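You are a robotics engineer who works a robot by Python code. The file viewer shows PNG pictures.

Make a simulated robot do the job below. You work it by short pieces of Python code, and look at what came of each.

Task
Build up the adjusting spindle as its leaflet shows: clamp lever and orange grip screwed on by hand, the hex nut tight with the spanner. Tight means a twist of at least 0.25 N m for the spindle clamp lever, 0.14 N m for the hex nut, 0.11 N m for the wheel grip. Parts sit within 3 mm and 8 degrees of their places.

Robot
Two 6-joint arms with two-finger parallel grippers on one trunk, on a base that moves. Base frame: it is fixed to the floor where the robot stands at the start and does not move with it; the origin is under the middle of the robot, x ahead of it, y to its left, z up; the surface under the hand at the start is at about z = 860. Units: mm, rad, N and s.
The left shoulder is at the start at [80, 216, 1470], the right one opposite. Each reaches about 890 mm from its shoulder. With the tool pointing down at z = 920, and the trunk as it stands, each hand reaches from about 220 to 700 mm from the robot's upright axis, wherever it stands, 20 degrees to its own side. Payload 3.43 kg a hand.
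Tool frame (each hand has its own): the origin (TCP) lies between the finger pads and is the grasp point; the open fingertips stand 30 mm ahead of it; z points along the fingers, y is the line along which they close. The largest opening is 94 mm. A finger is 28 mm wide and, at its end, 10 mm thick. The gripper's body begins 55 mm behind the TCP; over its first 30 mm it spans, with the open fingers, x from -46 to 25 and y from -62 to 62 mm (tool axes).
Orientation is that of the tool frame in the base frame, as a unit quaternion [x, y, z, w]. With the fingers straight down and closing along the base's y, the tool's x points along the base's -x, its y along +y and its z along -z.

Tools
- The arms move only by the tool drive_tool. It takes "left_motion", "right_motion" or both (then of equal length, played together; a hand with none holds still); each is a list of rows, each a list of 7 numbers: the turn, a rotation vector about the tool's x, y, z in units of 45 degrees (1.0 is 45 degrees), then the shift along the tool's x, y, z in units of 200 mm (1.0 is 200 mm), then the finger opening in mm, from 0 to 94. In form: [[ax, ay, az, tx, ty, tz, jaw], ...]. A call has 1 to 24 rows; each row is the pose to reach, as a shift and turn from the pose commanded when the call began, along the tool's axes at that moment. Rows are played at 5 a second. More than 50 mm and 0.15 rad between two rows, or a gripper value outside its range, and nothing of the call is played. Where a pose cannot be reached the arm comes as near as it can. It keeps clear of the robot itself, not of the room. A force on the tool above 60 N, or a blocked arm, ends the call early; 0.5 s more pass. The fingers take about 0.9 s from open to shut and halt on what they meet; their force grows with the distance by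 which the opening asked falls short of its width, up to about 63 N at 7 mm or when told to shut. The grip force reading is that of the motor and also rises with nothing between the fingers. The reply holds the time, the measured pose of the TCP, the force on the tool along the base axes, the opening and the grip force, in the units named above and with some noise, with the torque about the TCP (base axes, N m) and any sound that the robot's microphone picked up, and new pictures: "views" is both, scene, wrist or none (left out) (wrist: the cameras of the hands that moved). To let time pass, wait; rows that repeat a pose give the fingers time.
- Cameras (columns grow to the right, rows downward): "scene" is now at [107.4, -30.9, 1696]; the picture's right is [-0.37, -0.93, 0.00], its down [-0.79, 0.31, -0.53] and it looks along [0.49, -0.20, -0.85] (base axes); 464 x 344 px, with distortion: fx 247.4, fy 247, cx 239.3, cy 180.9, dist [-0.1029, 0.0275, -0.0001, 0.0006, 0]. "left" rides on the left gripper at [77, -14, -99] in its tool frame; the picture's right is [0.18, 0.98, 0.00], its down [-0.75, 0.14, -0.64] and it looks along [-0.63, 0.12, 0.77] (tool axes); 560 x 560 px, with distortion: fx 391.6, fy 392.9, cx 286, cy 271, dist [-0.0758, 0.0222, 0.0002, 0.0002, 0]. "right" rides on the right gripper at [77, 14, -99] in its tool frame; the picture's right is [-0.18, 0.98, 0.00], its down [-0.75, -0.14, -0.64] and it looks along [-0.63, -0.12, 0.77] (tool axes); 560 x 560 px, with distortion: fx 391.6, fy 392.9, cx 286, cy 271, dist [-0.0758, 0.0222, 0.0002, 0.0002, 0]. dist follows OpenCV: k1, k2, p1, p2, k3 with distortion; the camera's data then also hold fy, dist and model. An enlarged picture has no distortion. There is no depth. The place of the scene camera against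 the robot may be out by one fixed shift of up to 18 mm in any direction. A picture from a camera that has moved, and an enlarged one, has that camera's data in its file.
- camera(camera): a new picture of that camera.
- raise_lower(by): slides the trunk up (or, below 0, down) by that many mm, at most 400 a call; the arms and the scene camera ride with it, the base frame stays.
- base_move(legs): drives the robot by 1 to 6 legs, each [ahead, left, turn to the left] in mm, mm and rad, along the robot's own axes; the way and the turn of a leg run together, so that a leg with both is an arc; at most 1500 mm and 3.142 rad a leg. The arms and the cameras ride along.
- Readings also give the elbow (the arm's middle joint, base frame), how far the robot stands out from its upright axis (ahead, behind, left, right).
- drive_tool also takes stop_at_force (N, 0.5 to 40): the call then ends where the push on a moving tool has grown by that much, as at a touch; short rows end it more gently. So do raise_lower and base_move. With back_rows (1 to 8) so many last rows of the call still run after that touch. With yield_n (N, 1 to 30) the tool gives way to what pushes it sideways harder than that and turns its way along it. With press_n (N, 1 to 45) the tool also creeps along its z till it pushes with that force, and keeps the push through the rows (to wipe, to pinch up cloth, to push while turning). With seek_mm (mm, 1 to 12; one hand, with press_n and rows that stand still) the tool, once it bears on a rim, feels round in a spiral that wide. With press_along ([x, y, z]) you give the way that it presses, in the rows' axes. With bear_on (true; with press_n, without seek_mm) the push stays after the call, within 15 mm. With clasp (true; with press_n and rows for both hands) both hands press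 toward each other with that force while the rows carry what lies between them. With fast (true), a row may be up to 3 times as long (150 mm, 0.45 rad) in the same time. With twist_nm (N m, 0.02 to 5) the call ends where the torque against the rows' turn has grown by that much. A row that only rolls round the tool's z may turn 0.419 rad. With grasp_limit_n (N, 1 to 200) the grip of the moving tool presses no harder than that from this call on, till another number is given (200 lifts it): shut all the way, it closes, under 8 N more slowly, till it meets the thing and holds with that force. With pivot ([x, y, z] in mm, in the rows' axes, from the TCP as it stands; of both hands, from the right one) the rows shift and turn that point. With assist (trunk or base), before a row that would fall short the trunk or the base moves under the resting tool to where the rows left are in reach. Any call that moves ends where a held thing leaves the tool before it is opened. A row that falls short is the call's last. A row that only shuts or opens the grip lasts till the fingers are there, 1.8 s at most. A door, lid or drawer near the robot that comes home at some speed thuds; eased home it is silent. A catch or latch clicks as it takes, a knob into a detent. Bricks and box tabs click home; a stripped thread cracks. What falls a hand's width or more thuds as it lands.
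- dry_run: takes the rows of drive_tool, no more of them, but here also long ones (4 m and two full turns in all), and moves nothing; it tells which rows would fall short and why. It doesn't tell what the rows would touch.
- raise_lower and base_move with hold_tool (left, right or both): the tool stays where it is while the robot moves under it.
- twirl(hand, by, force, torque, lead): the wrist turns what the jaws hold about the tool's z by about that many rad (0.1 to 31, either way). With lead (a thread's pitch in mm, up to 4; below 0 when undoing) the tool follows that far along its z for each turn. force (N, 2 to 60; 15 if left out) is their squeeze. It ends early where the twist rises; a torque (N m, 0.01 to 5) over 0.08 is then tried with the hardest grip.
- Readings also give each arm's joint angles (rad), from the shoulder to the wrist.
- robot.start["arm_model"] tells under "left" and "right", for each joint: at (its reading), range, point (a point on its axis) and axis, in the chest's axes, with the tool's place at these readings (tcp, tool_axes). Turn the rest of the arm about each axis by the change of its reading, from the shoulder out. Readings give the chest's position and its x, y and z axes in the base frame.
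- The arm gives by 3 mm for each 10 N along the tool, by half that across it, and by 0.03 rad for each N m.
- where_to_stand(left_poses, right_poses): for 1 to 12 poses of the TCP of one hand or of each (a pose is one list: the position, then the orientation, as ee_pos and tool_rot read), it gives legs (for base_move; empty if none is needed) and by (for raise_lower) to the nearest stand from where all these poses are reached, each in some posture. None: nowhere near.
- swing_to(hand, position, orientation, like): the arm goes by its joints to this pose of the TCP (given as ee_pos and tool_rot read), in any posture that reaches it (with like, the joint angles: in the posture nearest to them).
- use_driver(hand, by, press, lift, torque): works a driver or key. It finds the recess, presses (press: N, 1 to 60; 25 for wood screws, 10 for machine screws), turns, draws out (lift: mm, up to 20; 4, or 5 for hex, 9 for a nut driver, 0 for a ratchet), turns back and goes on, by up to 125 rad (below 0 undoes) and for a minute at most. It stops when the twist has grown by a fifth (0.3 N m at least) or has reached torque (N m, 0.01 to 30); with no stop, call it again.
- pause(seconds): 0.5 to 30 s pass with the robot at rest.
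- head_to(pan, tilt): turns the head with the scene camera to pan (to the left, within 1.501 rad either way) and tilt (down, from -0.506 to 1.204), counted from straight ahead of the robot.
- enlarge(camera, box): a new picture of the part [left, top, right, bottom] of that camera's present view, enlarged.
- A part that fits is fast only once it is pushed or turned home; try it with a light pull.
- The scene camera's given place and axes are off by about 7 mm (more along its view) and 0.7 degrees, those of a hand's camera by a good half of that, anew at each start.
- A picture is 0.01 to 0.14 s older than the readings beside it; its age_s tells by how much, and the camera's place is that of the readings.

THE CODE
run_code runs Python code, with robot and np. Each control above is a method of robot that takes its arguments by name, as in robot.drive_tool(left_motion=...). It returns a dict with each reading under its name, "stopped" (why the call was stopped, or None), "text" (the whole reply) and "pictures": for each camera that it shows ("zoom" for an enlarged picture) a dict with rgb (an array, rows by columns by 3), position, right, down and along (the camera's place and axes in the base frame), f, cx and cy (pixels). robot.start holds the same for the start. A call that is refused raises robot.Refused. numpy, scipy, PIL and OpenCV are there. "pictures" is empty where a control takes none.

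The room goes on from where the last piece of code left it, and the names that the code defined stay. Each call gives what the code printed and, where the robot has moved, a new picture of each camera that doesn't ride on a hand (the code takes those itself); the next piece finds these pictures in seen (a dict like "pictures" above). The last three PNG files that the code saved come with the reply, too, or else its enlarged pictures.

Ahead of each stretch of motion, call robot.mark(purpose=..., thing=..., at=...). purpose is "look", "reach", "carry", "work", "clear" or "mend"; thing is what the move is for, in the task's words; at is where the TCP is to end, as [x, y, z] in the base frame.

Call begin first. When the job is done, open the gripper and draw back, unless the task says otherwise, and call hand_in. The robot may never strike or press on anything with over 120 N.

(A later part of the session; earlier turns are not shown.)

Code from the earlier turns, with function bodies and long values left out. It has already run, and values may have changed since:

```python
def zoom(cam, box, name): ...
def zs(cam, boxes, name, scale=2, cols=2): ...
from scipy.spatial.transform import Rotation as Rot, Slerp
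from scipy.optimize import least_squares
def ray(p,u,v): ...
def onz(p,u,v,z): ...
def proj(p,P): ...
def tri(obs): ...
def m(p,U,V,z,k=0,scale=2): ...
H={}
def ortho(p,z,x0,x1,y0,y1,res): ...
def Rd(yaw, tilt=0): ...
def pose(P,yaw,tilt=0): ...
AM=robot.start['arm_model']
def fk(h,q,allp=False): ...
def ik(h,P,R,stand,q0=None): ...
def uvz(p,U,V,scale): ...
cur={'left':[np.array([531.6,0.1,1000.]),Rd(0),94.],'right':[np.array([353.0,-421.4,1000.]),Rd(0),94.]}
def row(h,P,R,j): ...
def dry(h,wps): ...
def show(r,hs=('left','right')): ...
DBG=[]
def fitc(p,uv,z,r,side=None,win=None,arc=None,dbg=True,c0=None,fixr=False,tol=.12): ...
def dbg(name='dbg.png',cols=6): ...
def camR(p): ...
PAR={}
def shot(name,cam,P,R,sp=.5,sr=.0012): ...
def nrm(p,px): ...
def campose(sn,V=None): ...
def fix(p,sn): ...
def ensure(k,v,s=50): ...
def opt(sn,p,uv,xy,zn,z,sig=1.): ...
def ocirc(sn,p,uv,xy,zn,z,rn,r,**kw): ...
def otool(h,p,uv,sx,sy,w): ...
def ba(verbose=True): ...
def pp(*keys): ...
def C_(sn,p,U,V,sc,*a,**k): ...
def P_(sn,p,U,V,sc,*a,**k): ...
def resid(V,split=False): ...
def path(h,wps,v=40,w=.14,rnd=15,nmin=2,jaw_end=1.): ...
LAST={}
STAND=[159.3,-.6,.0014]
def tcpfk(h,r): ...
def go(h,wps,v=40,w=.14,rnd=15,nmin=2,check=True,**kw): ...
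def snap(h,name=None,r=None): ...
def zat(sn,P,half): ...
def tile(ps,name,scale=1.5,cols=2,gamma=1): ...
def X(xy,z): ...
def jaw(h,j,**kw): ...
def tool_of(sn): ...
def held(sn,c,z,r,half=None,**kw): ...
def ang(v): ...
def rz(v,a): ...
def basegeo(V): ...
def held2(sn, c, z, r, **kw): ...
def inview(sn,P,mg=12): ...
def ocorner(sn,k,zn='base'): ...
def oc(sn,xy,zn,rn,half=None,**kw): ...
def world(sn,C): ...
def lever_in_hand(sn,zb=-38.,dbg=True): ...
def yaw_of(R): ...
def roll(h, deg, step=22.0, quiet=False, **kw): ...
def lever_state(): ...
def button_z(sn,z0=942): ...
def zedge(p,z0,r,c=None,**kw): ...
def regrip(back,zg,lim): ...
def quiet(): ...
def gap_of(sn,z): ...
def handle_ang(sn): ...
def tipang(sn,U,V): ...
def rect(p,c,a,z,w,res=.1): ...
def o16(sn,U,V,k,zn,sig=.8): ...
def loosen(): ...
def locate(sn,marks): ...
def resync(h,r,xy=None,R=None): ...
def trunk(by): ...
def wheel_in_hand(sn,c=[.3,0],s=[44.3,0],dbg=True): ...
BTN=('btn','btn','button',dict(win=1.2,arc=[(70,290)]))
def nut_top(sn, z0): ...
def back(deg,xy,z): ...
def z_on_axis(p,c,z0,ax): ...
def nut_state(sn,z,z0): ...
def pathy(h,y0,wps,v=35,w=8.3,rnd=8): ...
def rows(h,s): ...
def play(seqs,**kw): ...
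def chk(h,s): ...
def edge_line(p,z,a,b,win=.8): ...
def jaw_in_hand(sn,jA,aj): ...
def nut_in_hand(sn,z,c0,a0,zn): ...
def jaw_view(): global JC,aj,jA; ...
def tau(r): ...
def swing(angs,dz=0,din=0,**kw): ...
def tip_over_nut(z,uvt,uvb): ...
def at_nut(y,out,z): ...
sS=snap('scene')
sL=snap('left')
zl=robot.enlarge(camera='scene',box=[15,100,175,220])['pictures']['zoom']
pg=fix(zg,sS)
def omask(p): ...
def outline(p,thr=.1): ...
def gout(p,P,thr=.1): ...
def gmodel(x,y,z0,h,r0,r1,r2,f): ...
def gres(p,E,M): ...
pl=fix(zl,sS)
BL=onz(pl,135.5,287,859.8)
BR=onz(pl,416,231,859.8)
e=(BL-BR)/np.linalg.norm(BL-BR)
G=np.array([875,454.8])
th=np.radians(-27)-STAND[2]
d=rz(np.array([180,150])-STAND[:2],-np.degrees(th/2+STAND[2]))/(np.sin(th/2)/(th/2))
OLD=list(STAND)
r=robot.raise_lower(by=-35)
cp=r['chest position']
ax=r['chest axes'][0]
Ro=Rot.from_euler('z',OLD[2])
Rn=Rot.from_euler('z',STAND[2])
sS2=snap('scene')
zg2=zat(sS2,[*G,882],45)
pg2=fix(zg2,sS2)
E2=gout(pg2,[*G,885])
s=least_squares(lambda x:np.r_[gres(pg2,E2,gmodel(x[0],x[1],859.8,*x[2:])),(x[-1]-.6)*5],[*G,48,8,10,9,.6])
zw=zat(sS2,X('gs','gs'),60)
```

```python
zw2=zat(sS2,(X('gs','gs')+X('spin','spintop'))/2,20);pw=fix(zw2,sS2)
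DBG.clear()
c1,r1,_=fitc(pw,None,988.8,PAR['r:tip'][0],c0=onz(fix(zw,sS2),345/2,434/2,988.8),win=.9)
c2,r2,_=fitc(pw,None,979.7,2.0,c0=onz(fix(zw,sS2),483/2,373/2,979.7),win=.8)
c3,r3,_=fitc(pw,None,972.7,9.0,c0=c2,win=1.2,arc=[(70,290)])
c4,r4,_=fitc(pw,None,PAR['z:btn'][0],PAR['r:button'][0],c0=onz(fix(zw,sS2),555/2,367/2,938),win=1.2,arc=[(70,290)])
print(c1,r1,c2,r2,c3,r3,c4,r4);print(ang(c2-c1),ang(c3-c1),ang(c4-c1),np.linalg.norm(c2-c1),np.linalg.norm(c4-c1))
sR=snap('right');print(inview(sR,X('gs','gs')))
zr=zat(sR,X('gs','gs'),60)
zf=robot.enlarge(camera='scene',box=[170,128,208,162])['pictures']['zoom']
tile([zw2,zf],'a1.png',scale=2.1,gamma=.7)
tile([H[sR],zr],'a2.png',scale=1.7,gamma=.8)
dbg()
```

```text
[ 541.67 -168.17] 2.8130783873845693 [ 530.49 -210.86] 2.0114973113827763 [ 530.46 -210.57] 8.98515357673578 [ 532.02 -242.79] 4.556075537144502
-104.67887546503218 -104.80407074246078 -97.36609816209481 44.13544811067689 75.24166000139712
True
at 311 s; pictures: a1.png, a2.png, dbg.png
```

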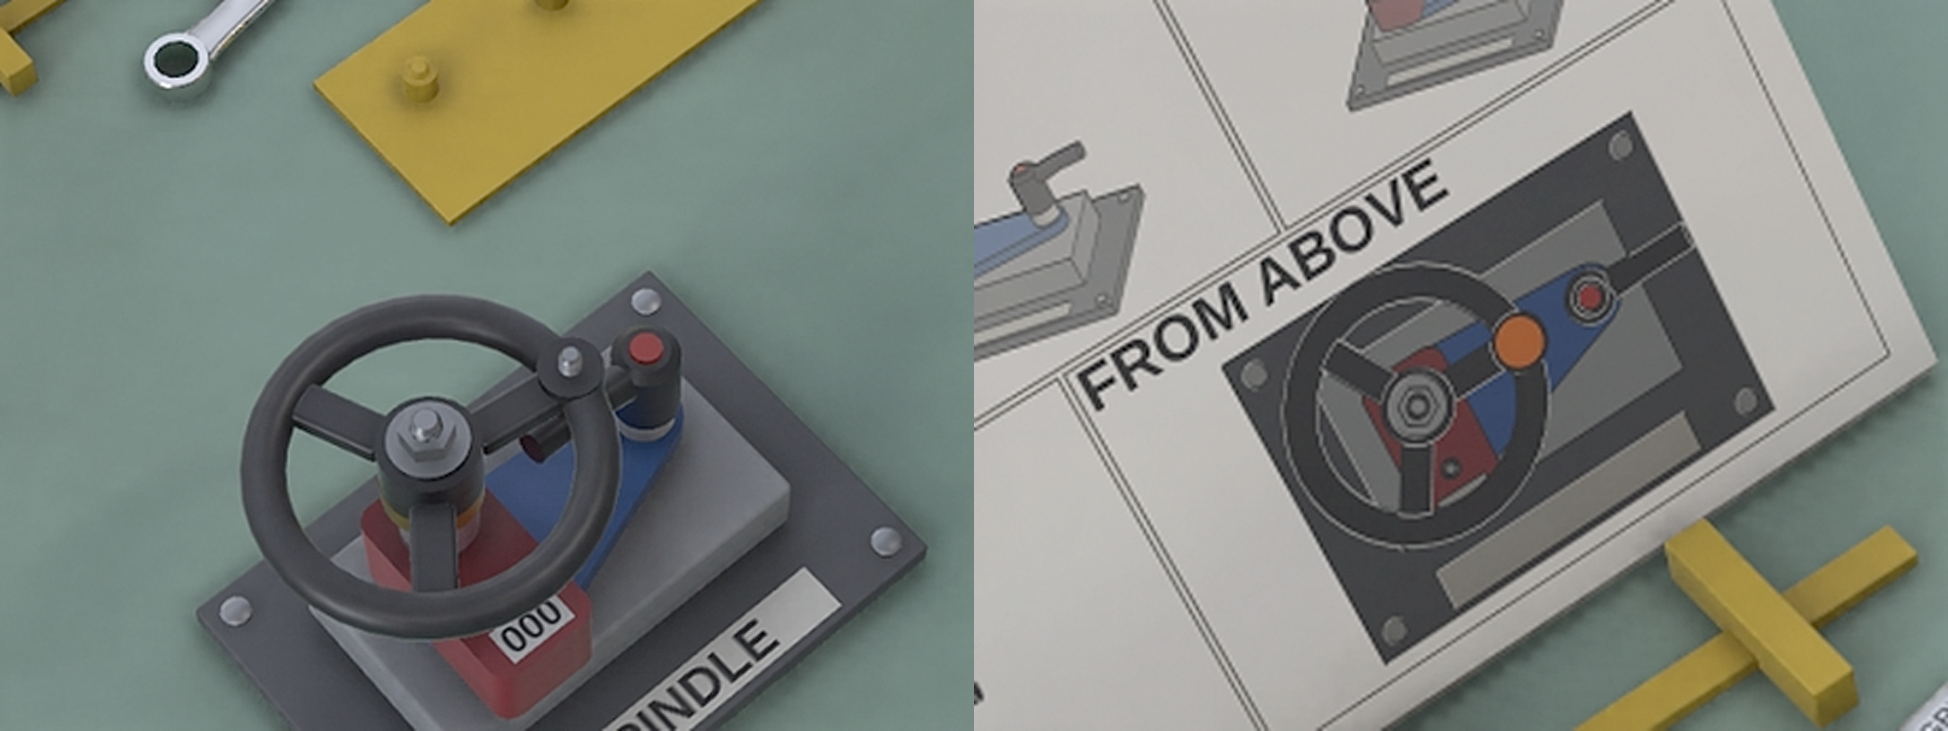

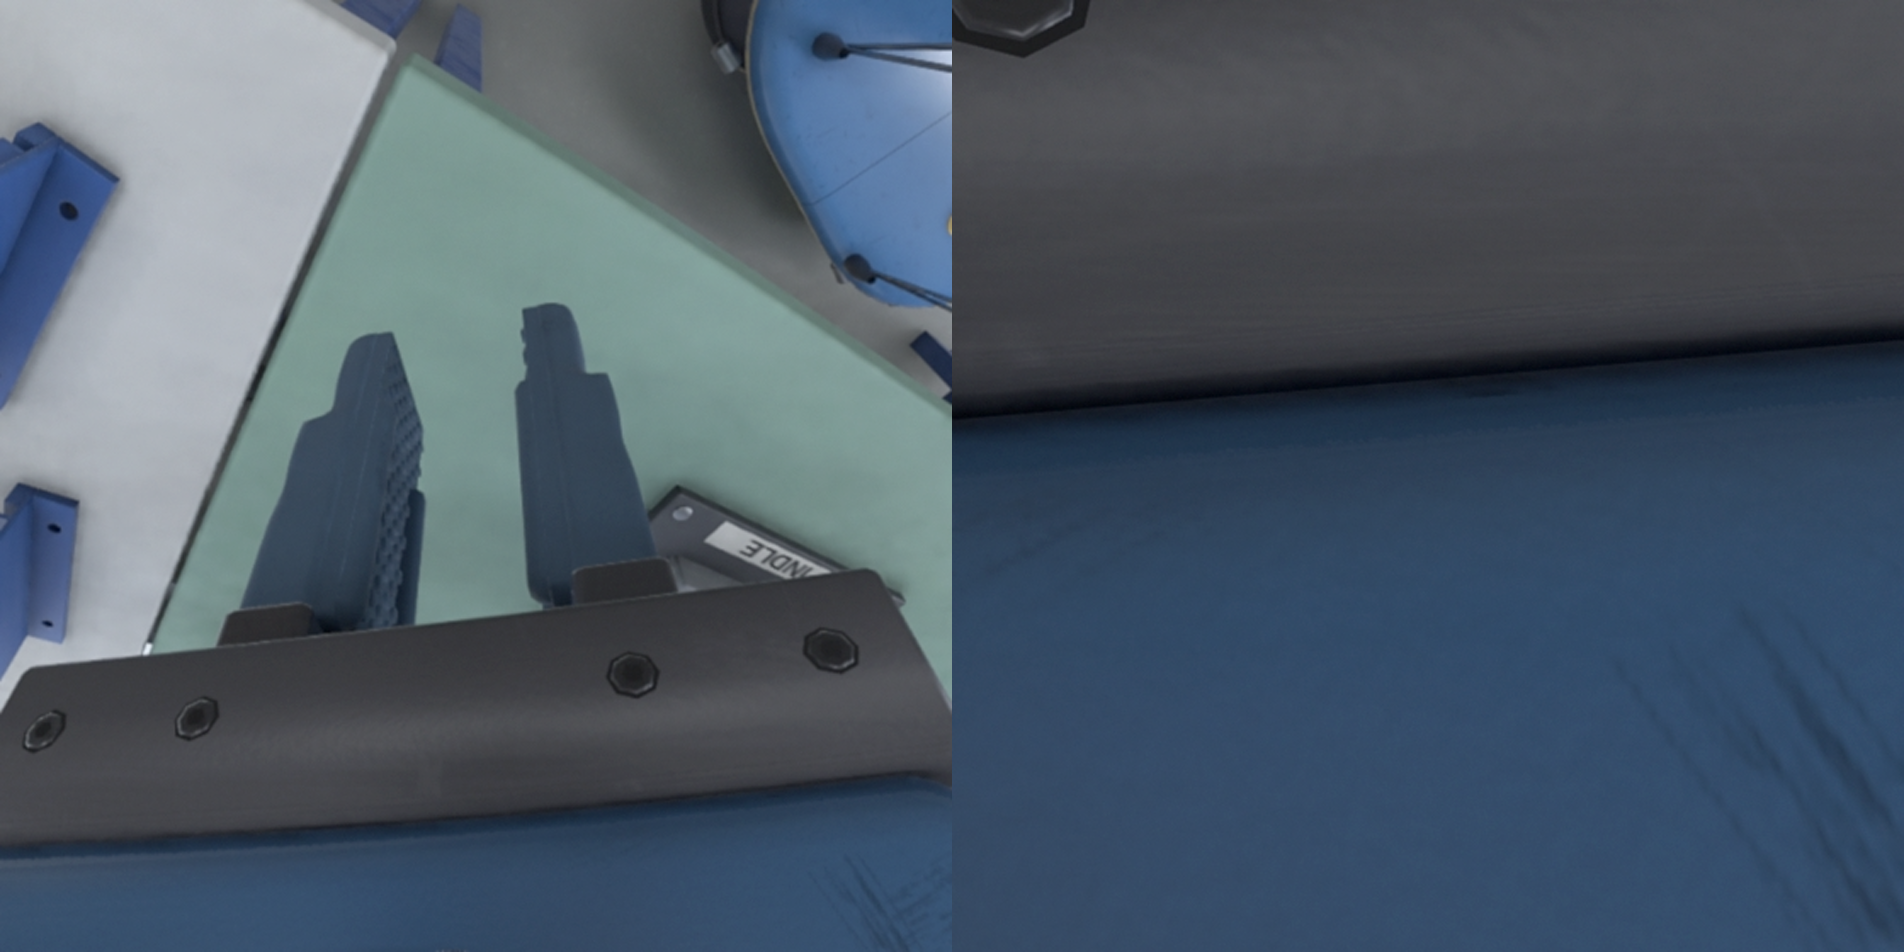

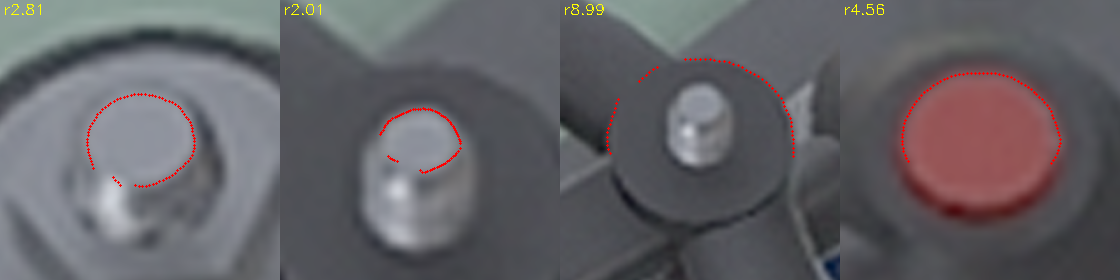

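```python
PAR['xy:gs']=PAR['xy:spin']+rz([44,0],-104.9);print(PAR['xy:gs'])
G=np.array([874.2,456.2])
robot.mark(purpose='reach',thing='orange wheel grip',at=[874,456,898])
cur['left'][0]=tcpfk('left',LAST['r'])[0].copy()
y0=yaw_of(cur['left'][1])
s=pathy('left',y0,[([858,425,990],-8,40),([*G,948],-7.5,40)],v=42,rnd=22)
chk('left',s);r=play({'left':s})
sL=snap('left');zg3=zat(sL,[*G,885],36)
tile([H[sL],zg3],'a2.png',scale=1.7,gamma=.85)
```

```text
[ 532.25 -213.41]
t 315.0 stopped: None
  left [876.8, 456.5, 948.1] rpy [-0.22 -0.13 -8.02] F [0.0, -0.7, -0.7] M [0.01, -0.01, 0.0] w 39.8 g 0.1 q [0.745, 0.588, 0.0, 0.977, 0.007, -1.566, -0.417]
  {"left joints allow a turn about the tool's z of": [2.443, -3.316], 'chest position': [179.7, 150.5, 1472.3], 'left_cmd': array([874.2, 456.2, 948. ])}
  fk [876.74 454.58 947.35]
at 315 s; pictures: scene, a2.png
```

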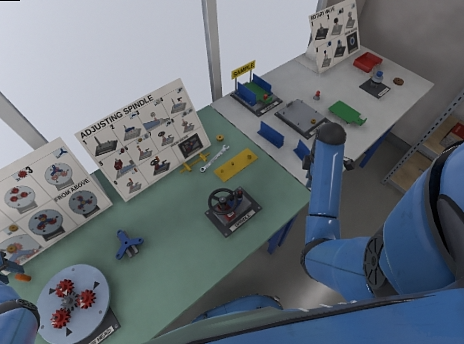

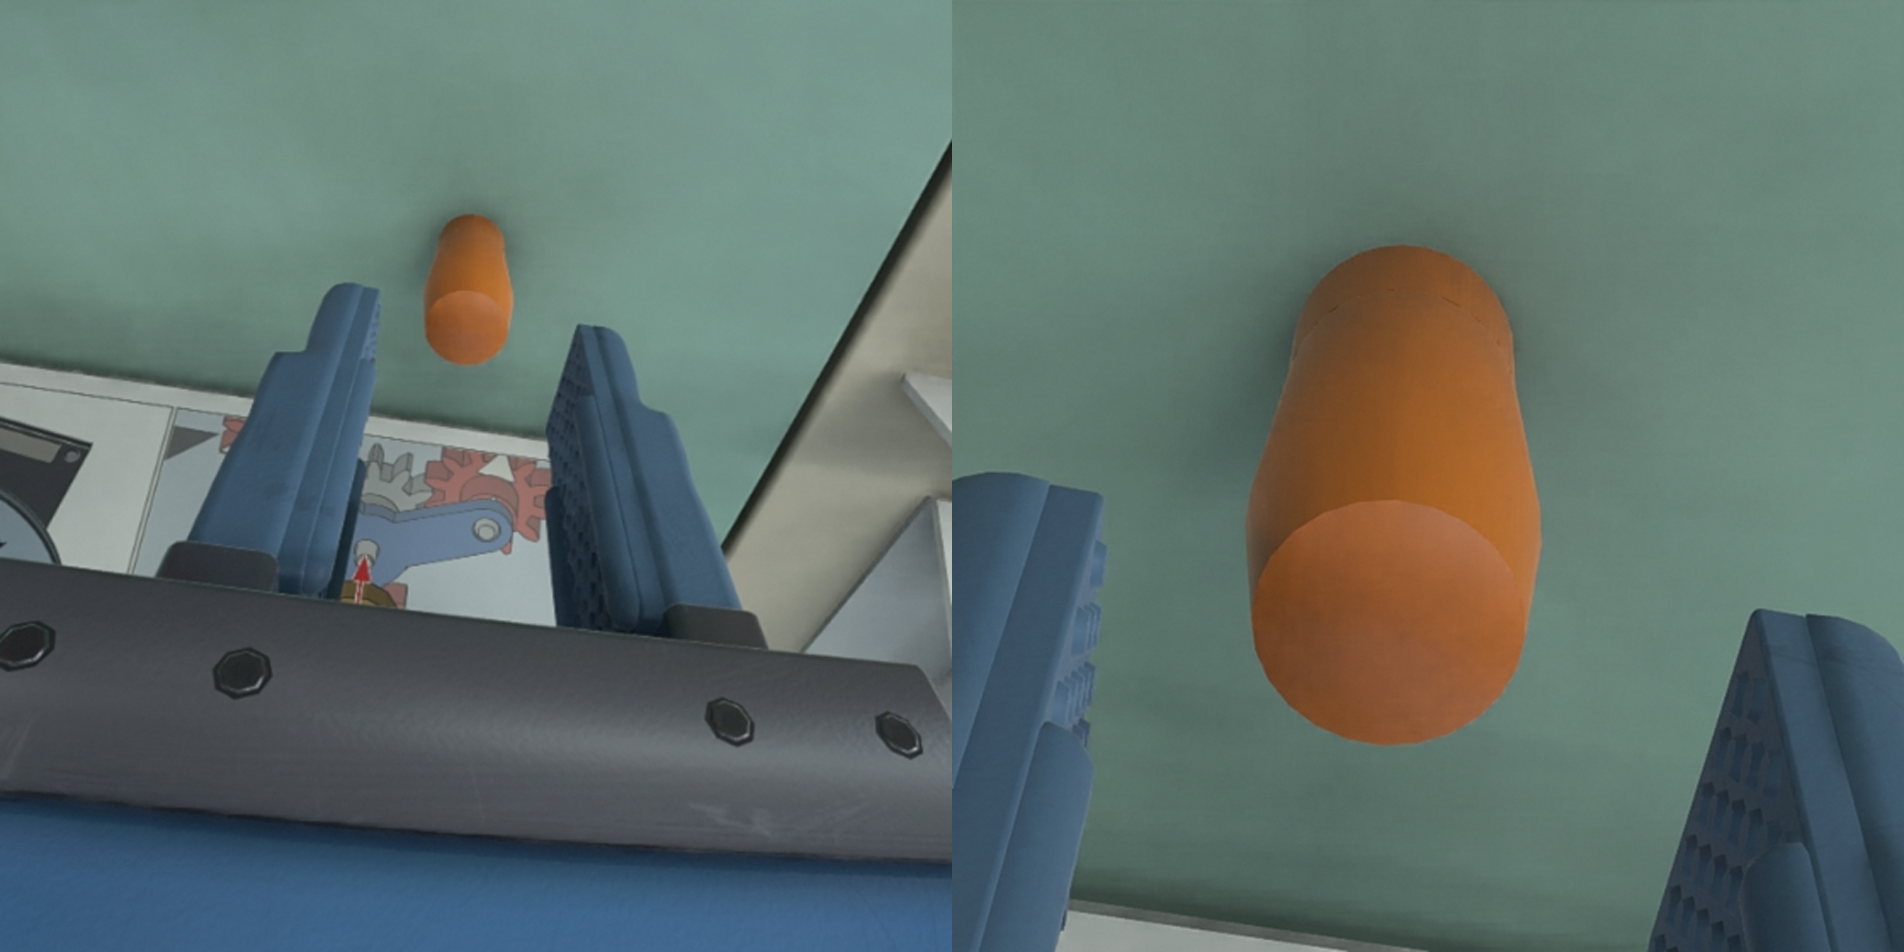

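```python
p3=fix(zg3,sL);DBG.clear()
cb,rb,_=fitc(p3,((1403-952)/1.7,345/1.7),859.8,8.6,arc=[(-80,80)],win=1.2);print('foot',cb,rb)
for zt in (905.8,907.8,909.8):
    ct,rt,_=fitc(p3,((1391-952)/1.7,622/1.7),zt,9.,win=1.2,dbg=zt==907.8);print(zt,ct,rt)
E3=gout(p3,[*cb,885],thr=.03)
def gres2(p,E,x,y,z0,prof):
    from scipy.spatial import ConvexHull
    t=np.linspace(0,2*np.pi,60,endpoint=False);C=[np.c_[x+r*np.cos(t),y+r*np.sin(t),np.full(60,z0+z)] for z,r in prof]
    return np.min([gres(p,E,np.vstack(C[i:i+2])) for i in range(len(C)-1)],0)
s=least_squares(lambda x:gres2(p3,E3,x[0],x[1],859.8,[(0,x[3]),(x[7],x[3]),(x[6],x[4]),(x[2],x[5])]),[*cb,48,8.5,10,9,34,10]);print(s.x,np.std(s.fun))
dbg();print(tool_of(sL)[0],cur['left'][0])
```

```text
foot [874.08 453.38] 9.481383596422992
905.8 [874.93 453.4 ] 9.579096682361332
907.8 [873.83 453.42] 9.438165624658124
909.8 [872.73 453.44] 9.2982315497693
[874.   453.46  47.81   9.44  10.95   9.46  33.19   9.11] 0.26147323452668514
[876.74 454.58 947.35] [874.2 456.2 948. ]
at 315 s; pictures: dbg.png
```

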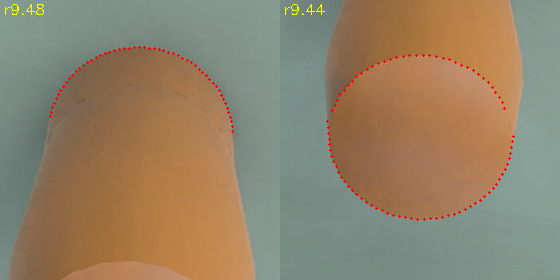

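```python
G=np.array([874.0,453.4])
cur['left'][0]=np.array([876.4,454.8,948.]);cur['left'][1]=Rd(-7.85)
r=go('left',[(np.r_[G,928],Rd(-7.85),36),(np.r_[G,905],Rd(-7.85),32)],v=16,rnd=6)
sL2=snap('left');zg4=zat(sL2,[*G,885],34)
tile([H[sL2],zg4],'a2.png',scale=1.5,gamma=.85)
DBG.clear();p4=fix(zg4,sL2)
cb,rb,_=fitc(p4,None,859.8,9.5,c0=G,arc=[(-80,80)],win=1.2);print('foot',cb,rb)
ct,rt,_=fitc(p4,None,907.7,9.5,c0=G,win=1.2);print('top',ct,rt);dbg()
```

```text
t 316.5 stopped: None
  left [873.8, 454.8, 905.3] rpy [-0.34 -0.02 -7.57] F [-0.1, -0.6, -0.1] M [-0.04, 0.0, -0.05] w 32.7 g 0.1 q [0.744, 0.613, 0.0, 0.799, 0.007, -1.412, -0.407]
  {"left joints allow a turn about the tool's z of": [2.443, -3.316], 'chest position': [179.7, 150.6, 1472.3], 'left_cmd': array([874. , 453.4, 905. ])}
  fk [874.5  453.39 905.32]
foot [875.27 453.93] 9.555064686379549
top [875.2  453.94] 9.556684188633866
at 316 s; pictures: scene, a2.png, dbg.png
```

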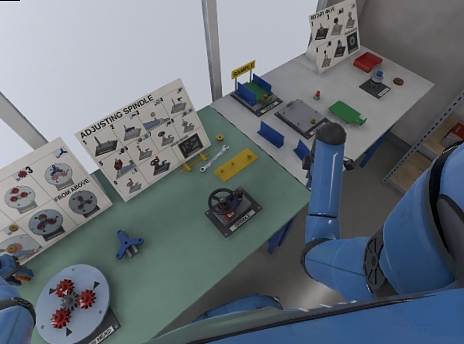

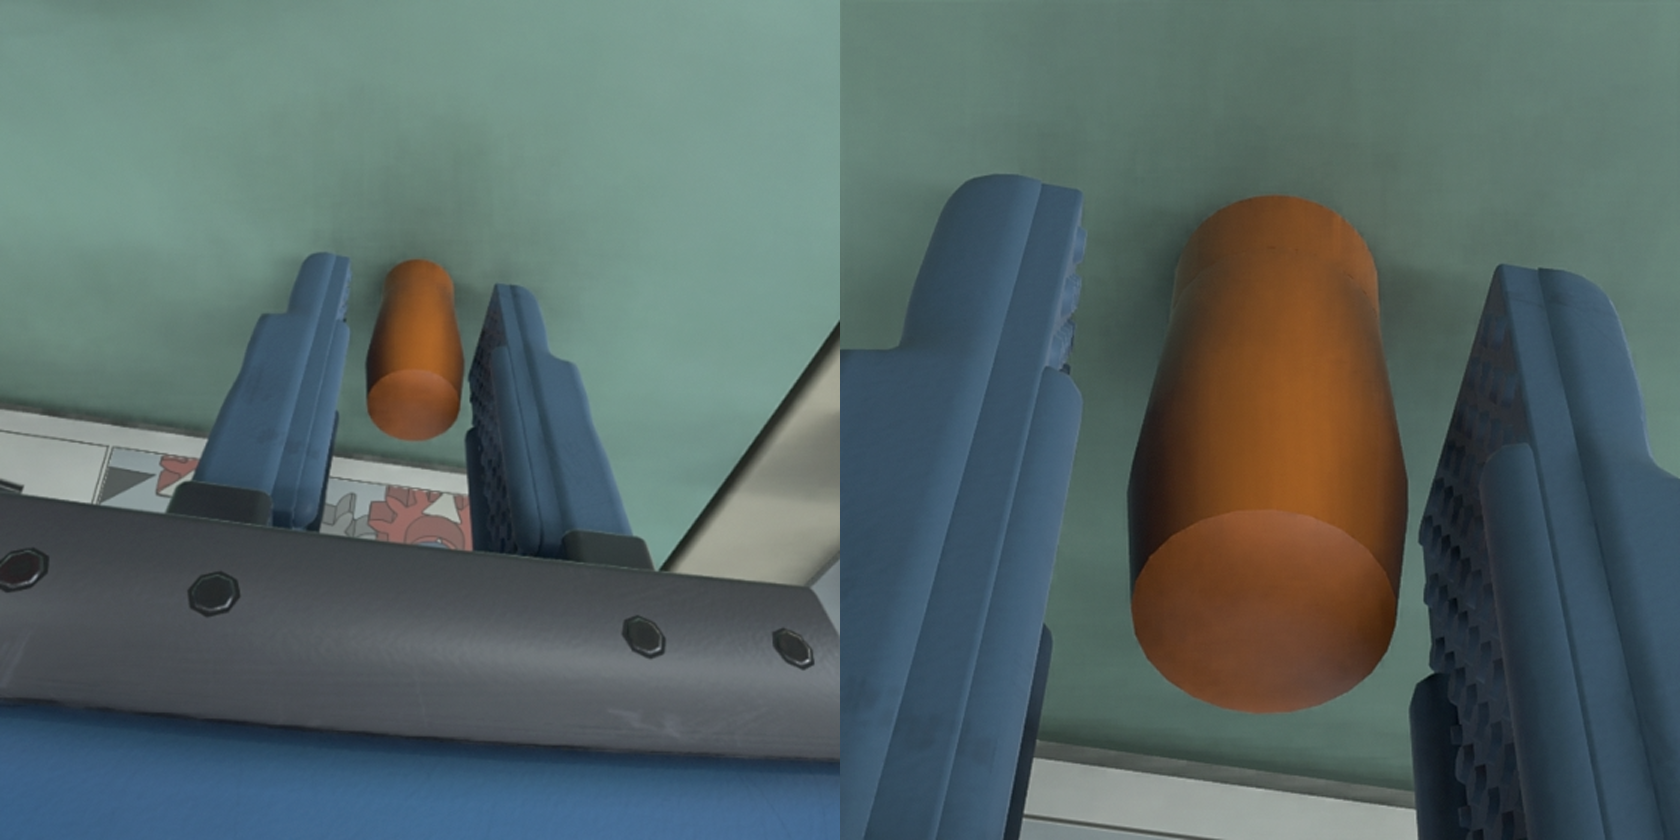

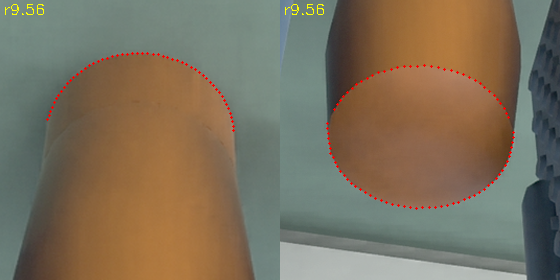

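```python
Rg=Rot.from_euler('x',.2,degrees=True)*Rd(-7.85)
r=go('left',[(np.r_[G+[.35,.5],899],Rg,29)],v=6,rnd=2)
r=jaw('left',0,grasp_limit_n=40)
sL3=snap('left');zg5=zat(sL3,[*G,885],34)
tile([H[sL3],zg5],'a2.png',scale=1.5,gamma=.85)
DBG.clear();zt_=tcpfk('left',r)[0][2]
print('foot',held(sL3,[0,0],859.8-zt_,9.5,arc=[(-60,60)],win=1.2),859.8-zt_)
print('top',held(sL3,[0,0],907.7-zt_,9.5,win=1.2),907.7-zt_);dbg()
```

```text
t 317.3 stopped: None
  left [873.8, 453.6, 898.5] rpy [ 0.34  0.02 -7.45] F [0.3, -0.7, 0.4] M [-0.01, -0.03, -0.02] w 29.5 g 0.1 q [0.738, 0.621, 0.0, 0.763, -0.005, -1.381, -0.4]
  {"left joints allow a turn about the tool's z of": [2.618, -3.316], 'chest position': [179.8, 150.6, 1472.3], 'left_cmd': array([874.35, 453.9 , 899.  ])}
  fk [874.97 452.63 898.65]
t 318.3 stopped: None
  left [873.6, 454.1, 899.2] rpy [ 0.34  0.02 -7.8 ] F [-0.3, 0.2, -0.1] M [0.03, -0.01, 0.04] w 20.7 g 35.6 q [0.738, 0.62, 0.0, 0.766, -0.005, -1.384, -0.405]
  {'left_mean force': [-0.22, -0.22, 0.11], 'right_mean force': [0.17, 0.03, -0.11], "left joints allow a turn about the tool's z of": [2.618, -3.316], 'chest position': [179.8, 150.5, 1472.3], 'left_cmd': array([874.35, 453.9 , 899.  ])}
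  fk [874.69 452.56 899.02]
foot (array([0.2 , 0.06]), np.float64(9.556709113382182)) -39.21974090751178
top (array([0.41, 0.06]), np.float64(9.605390153096208)) 8.680259092488313
at 318 s; pictures: scene, a2.png, dbg.png
```

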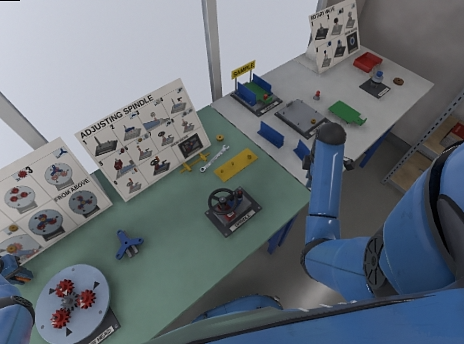

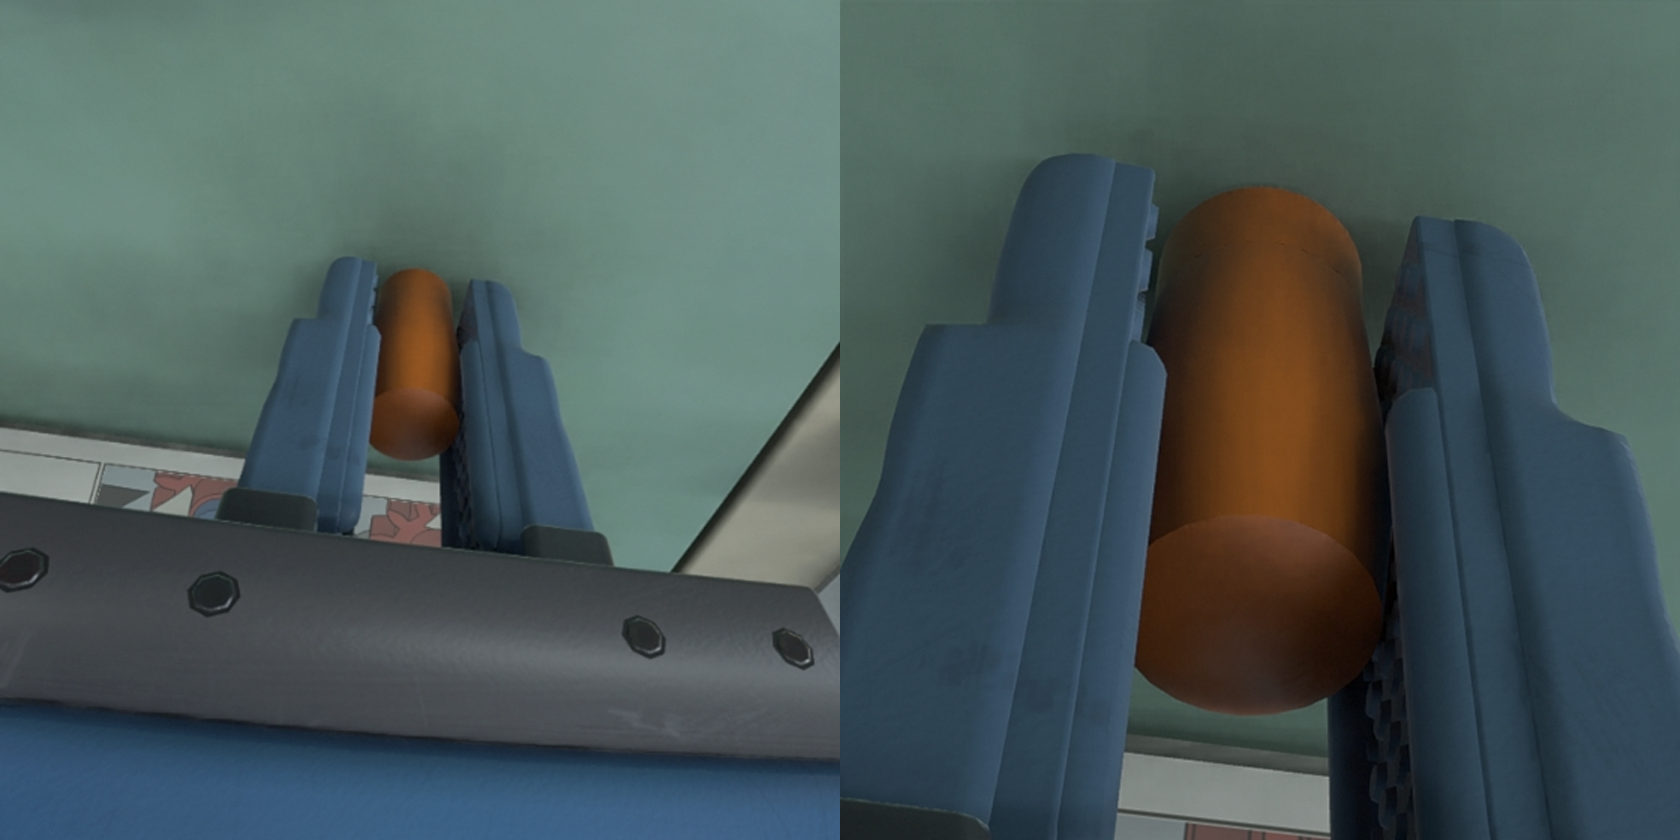

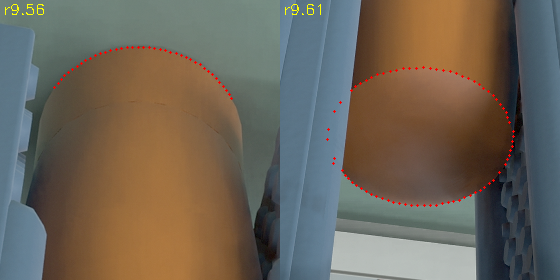

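```python
gs=PAR['xy:gs'].copy()
robot.mark(purpose='carry',thing='orange wheel grip',at=[float(gs[0]),float(gs[1]),1016.])
cur['left'][1]=Rg
s=pathy('left',-7.85,[([868,452,965],-6,0),([850,330,1010],12,0),([770,70,1035],48,0),([640,-140,1052],80,0),([*gs,1049],95,0)],v=44,rnd=28)
print(len(s),[np.round(q[0]).tolist() for q in s[:6]])
chk('left',s);r=play({'left':s})
sA=snap('left');zA=zat(sA,X('gs','gs'),30)
tile([H[sA],zA],'a2.png',scale=1.6,gamma=.75)
```

```text
22 [[873.0, 453.0, 914.0], [869.0, 447.0, 948.0], [863.0, 417.0, 976.0], [857.0, 378.0, 992.0], [850.0, 339.0, 1005.0], [840.0, 298.0, 1013.0]]
t 323.9 stopped: None
  left [533.1, -213.4, 1047.6] rpy [-0.08 -0.08 94.94] F [-0.2, -0.1, 0.4] M [-0.01, -0.03, 0.02] w 20.6 g 35.6 q [-0.763, 0.609, 0.0, 1.253, -0.002, -1.866, 2.89]
  {"left joints allow a turn about the tool's z of": [5.76, 0.0], 'chest position': [179.9, 150.0, 1474.3], 'left_cmd': array([ 532.25, -213.41, 1049.  ])}
  fk [ 532.01 -214.03 1046.95]
at 324 s; pictures: scene, a2.png
```

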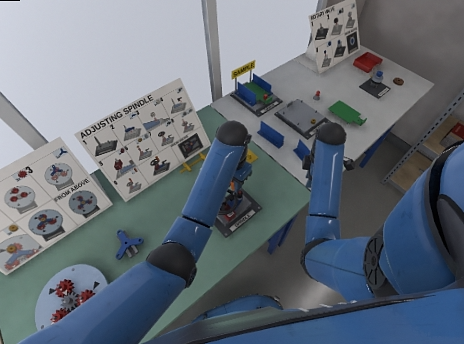

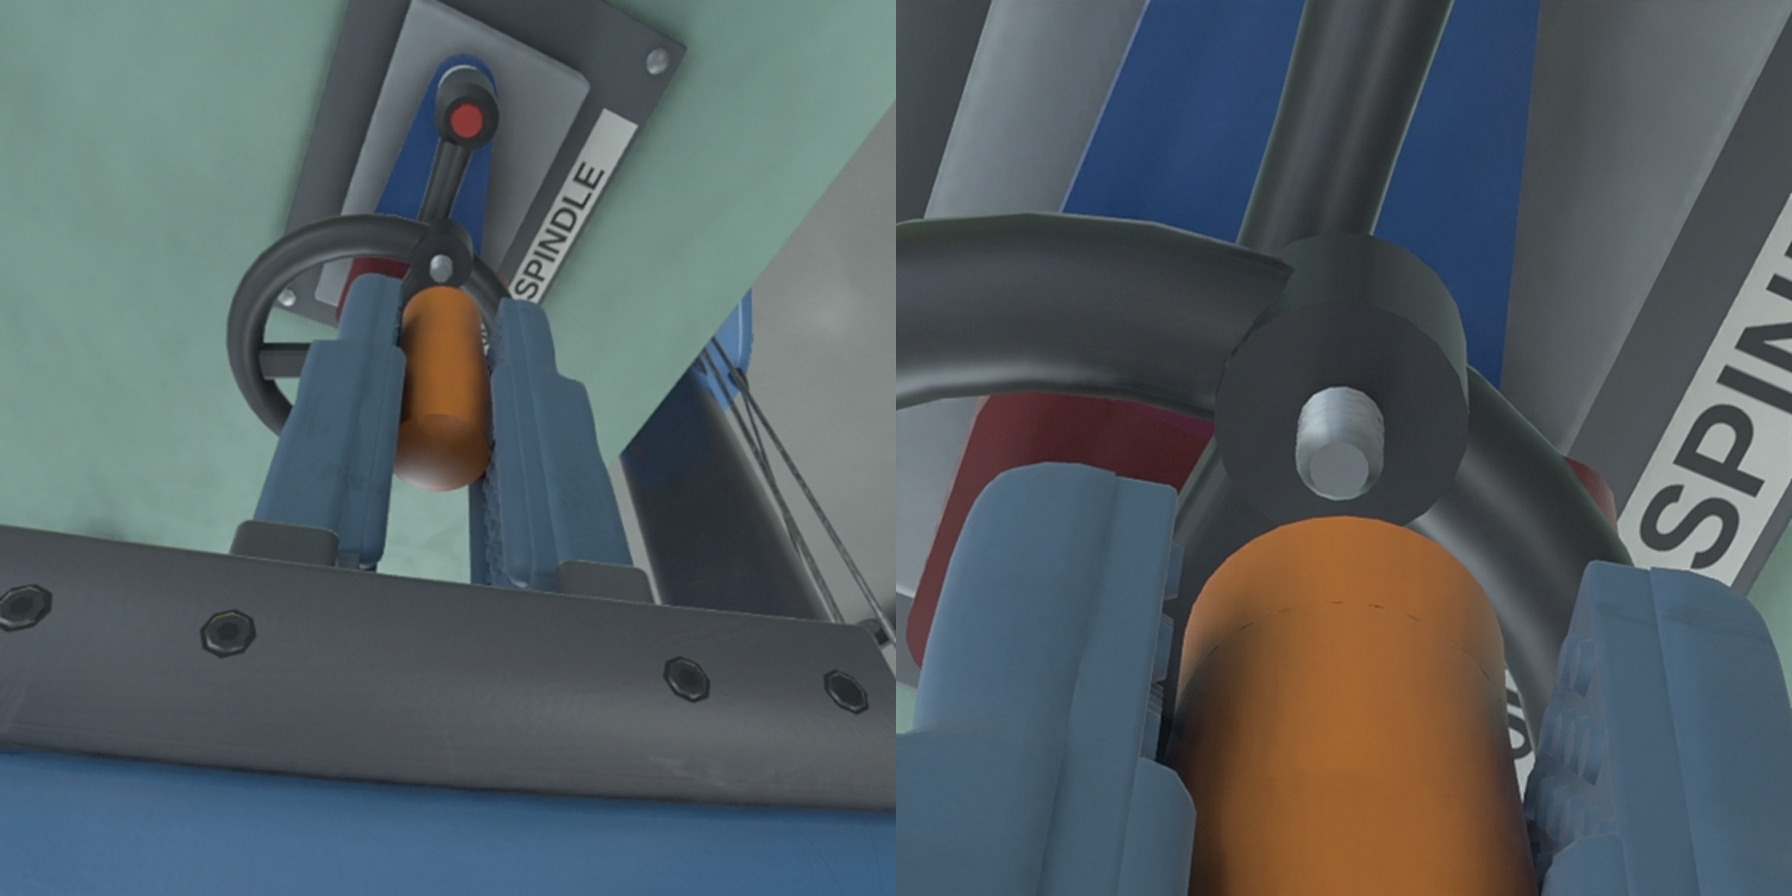

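```python
print(r['trunk travel left (down, up)'])
DBG.clear()
locate(sA,['lab1','lab2','lab3','lab4',BTN][0:0]+[m_ for m_ in ['lab1','lab2','lab3','lab4'] if PAR['xy:'+m_][1]<-200]+[BTN])
pA=fix(zA,sA)
ct,rt,_=fitc(pA,((1338-896)/1.6,467/1.6),979.7,2.,win=.6);print('tip',ct,rt)
cs,rs,_=fitc(pA,None,972.7,3.,c0=ct,win=.8,arc=[(-70,70)]);print('stud foot',cs,rs)
cb,rb,_=fitc(pA,None,972.7,9.,c0=ct,win=1.,arc=[(-110,110)]);print('boss',cb,rb)
cf,rf=held(sA,[0,0],-39.,9.5,arc=[(-65,65)],win=1.2);print('foot',cf,rf,world(sA,[*cf,-39.]))
print('top',held(sA,[0,0],8.9,9.5,win=1.2))
print(tool_of(sA)[0],(tool_of(sA)[1]*Rd(95).inv()).as_euler('xyz',degrees=True),PAR['z:gs'],PAR['z:gboss'])
dbg()
sS3=snap('scene');zs3=zat(sS3,X('gs',995),30);tile([zs3],'a1.png',scale=2.5,gamma=.7)
```

```text
[-804.0, 36.0]
   btn seen [ 533.75 -243.68] 4.61 model [ 533.65 -245.26]
  locate [-0.32 -1.21 -0.49 -4.   -1.62  2.56] chi2 15.1 tcp [ 531.69 -215.24 1046.46]
tip [ 532.48 -213.84] 2.1957944277194685
stud foot [ 532.28 -213.8 ] 3.027887610217595
boss [ 532.33 -213.98] 8.939261268257205
foot [0.09 0.02] 9.521952320968666 [ 531.75 -215.14 1007.46]
top (array([0.3 , 0.05]), np.float64(9.583583796568327))
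[ 531.69 -215.24 1046.46] [ 0.01 -0.13  0.2 ] [979.7] [972.73]
at 324 s; pictures: dbg.png, a1.png
```

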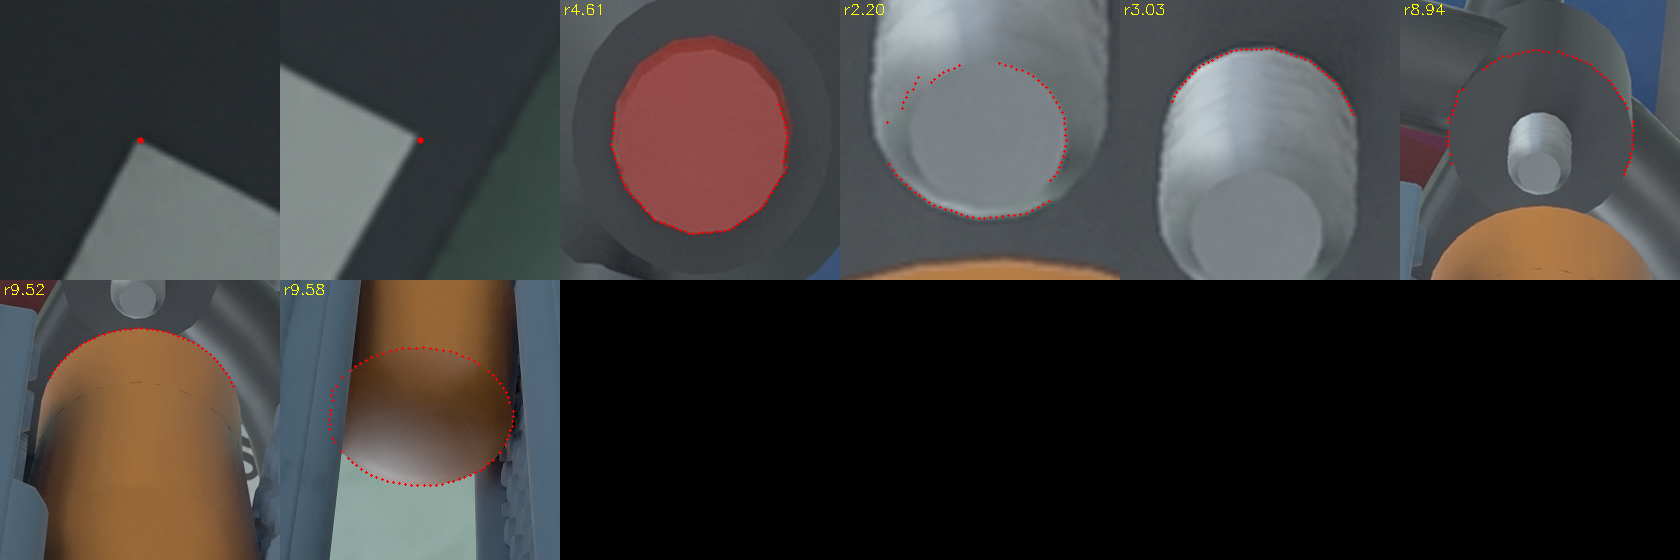

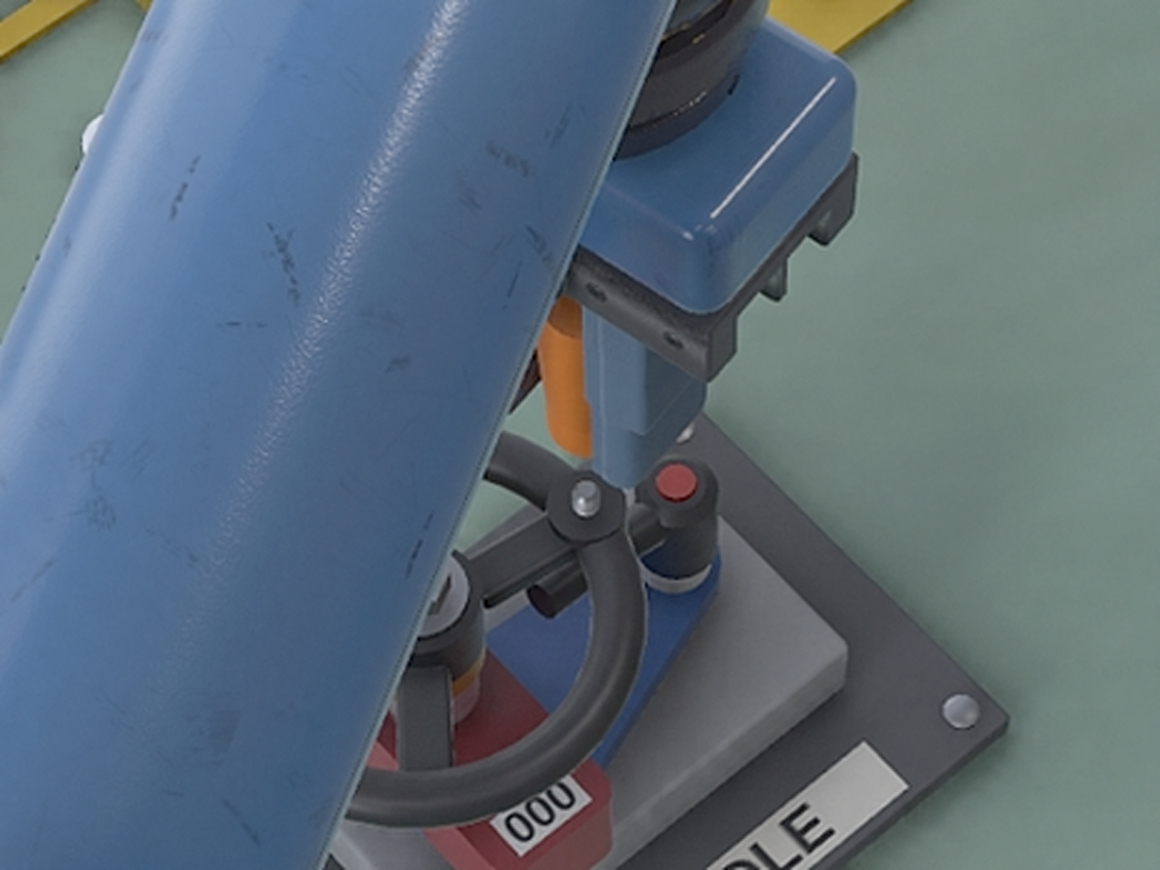

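```python
gs=np.array([532.28,-213.7]);PAR['xy:gs']=gs.copy();FT=[.05,.02,-39.]
MK=[m_ for m_ in ['lab1','lab2','lab3','lab4'] if PAR['xy:'+m_][1]<-200]+[BTN]
d=gs-world(sA,FT)[:2];P=cur['left'][0]+[*d,0]
r=go('left',[(P+[0,0,-12],Rd(95),0),(P+[0,0,-25],Rd(95),0)],v=11,rnd=4)
sB=snap('left');DBG.clear();locate(sB,MK);print('foot',world(sB,FT),'stud',gs)
zB=zat(sB,X('gs','gs'),30);tile([H[sB],zB],'a2.png',scale=1.6,gamma=.75);dbg()
```

```text
t 325.2 stopped: None
  left [533.4, -212.6, 1022.7] rpy [-0.09 -0.24 94.94] F [0.4, -0.5, 0.0] M [0.0, 0.0, 0.01] w 20.6 g 35.6 q [-0.761, 0.597, 0.0, 1.197, -0.002, -1.798, 2.889]
  {"left joints allow a turn about the tool's z of": [5.76, 0.0], 'chest position': [179.9, 150.0, 1474.3], 'left_cmd': array([ 532.78, -211.93, 1024.  ])}
  fk [ 532.97 -213.4  1022.59]
   btn seen [ 533.81 -245.28] 4.71 model [ 533.65 -245.26]
  locate [-0.2  -0.01 -0.02 -3.19 -0.43  2.94] chi2 16.5 tcp [ 532.77 -213.41 1022.57]
foot [ 532.79 -213.33  983.57] stud [ 532.28 -213.7 ]
at 325 s; pictures: scene, a2.png, dbg.png
```

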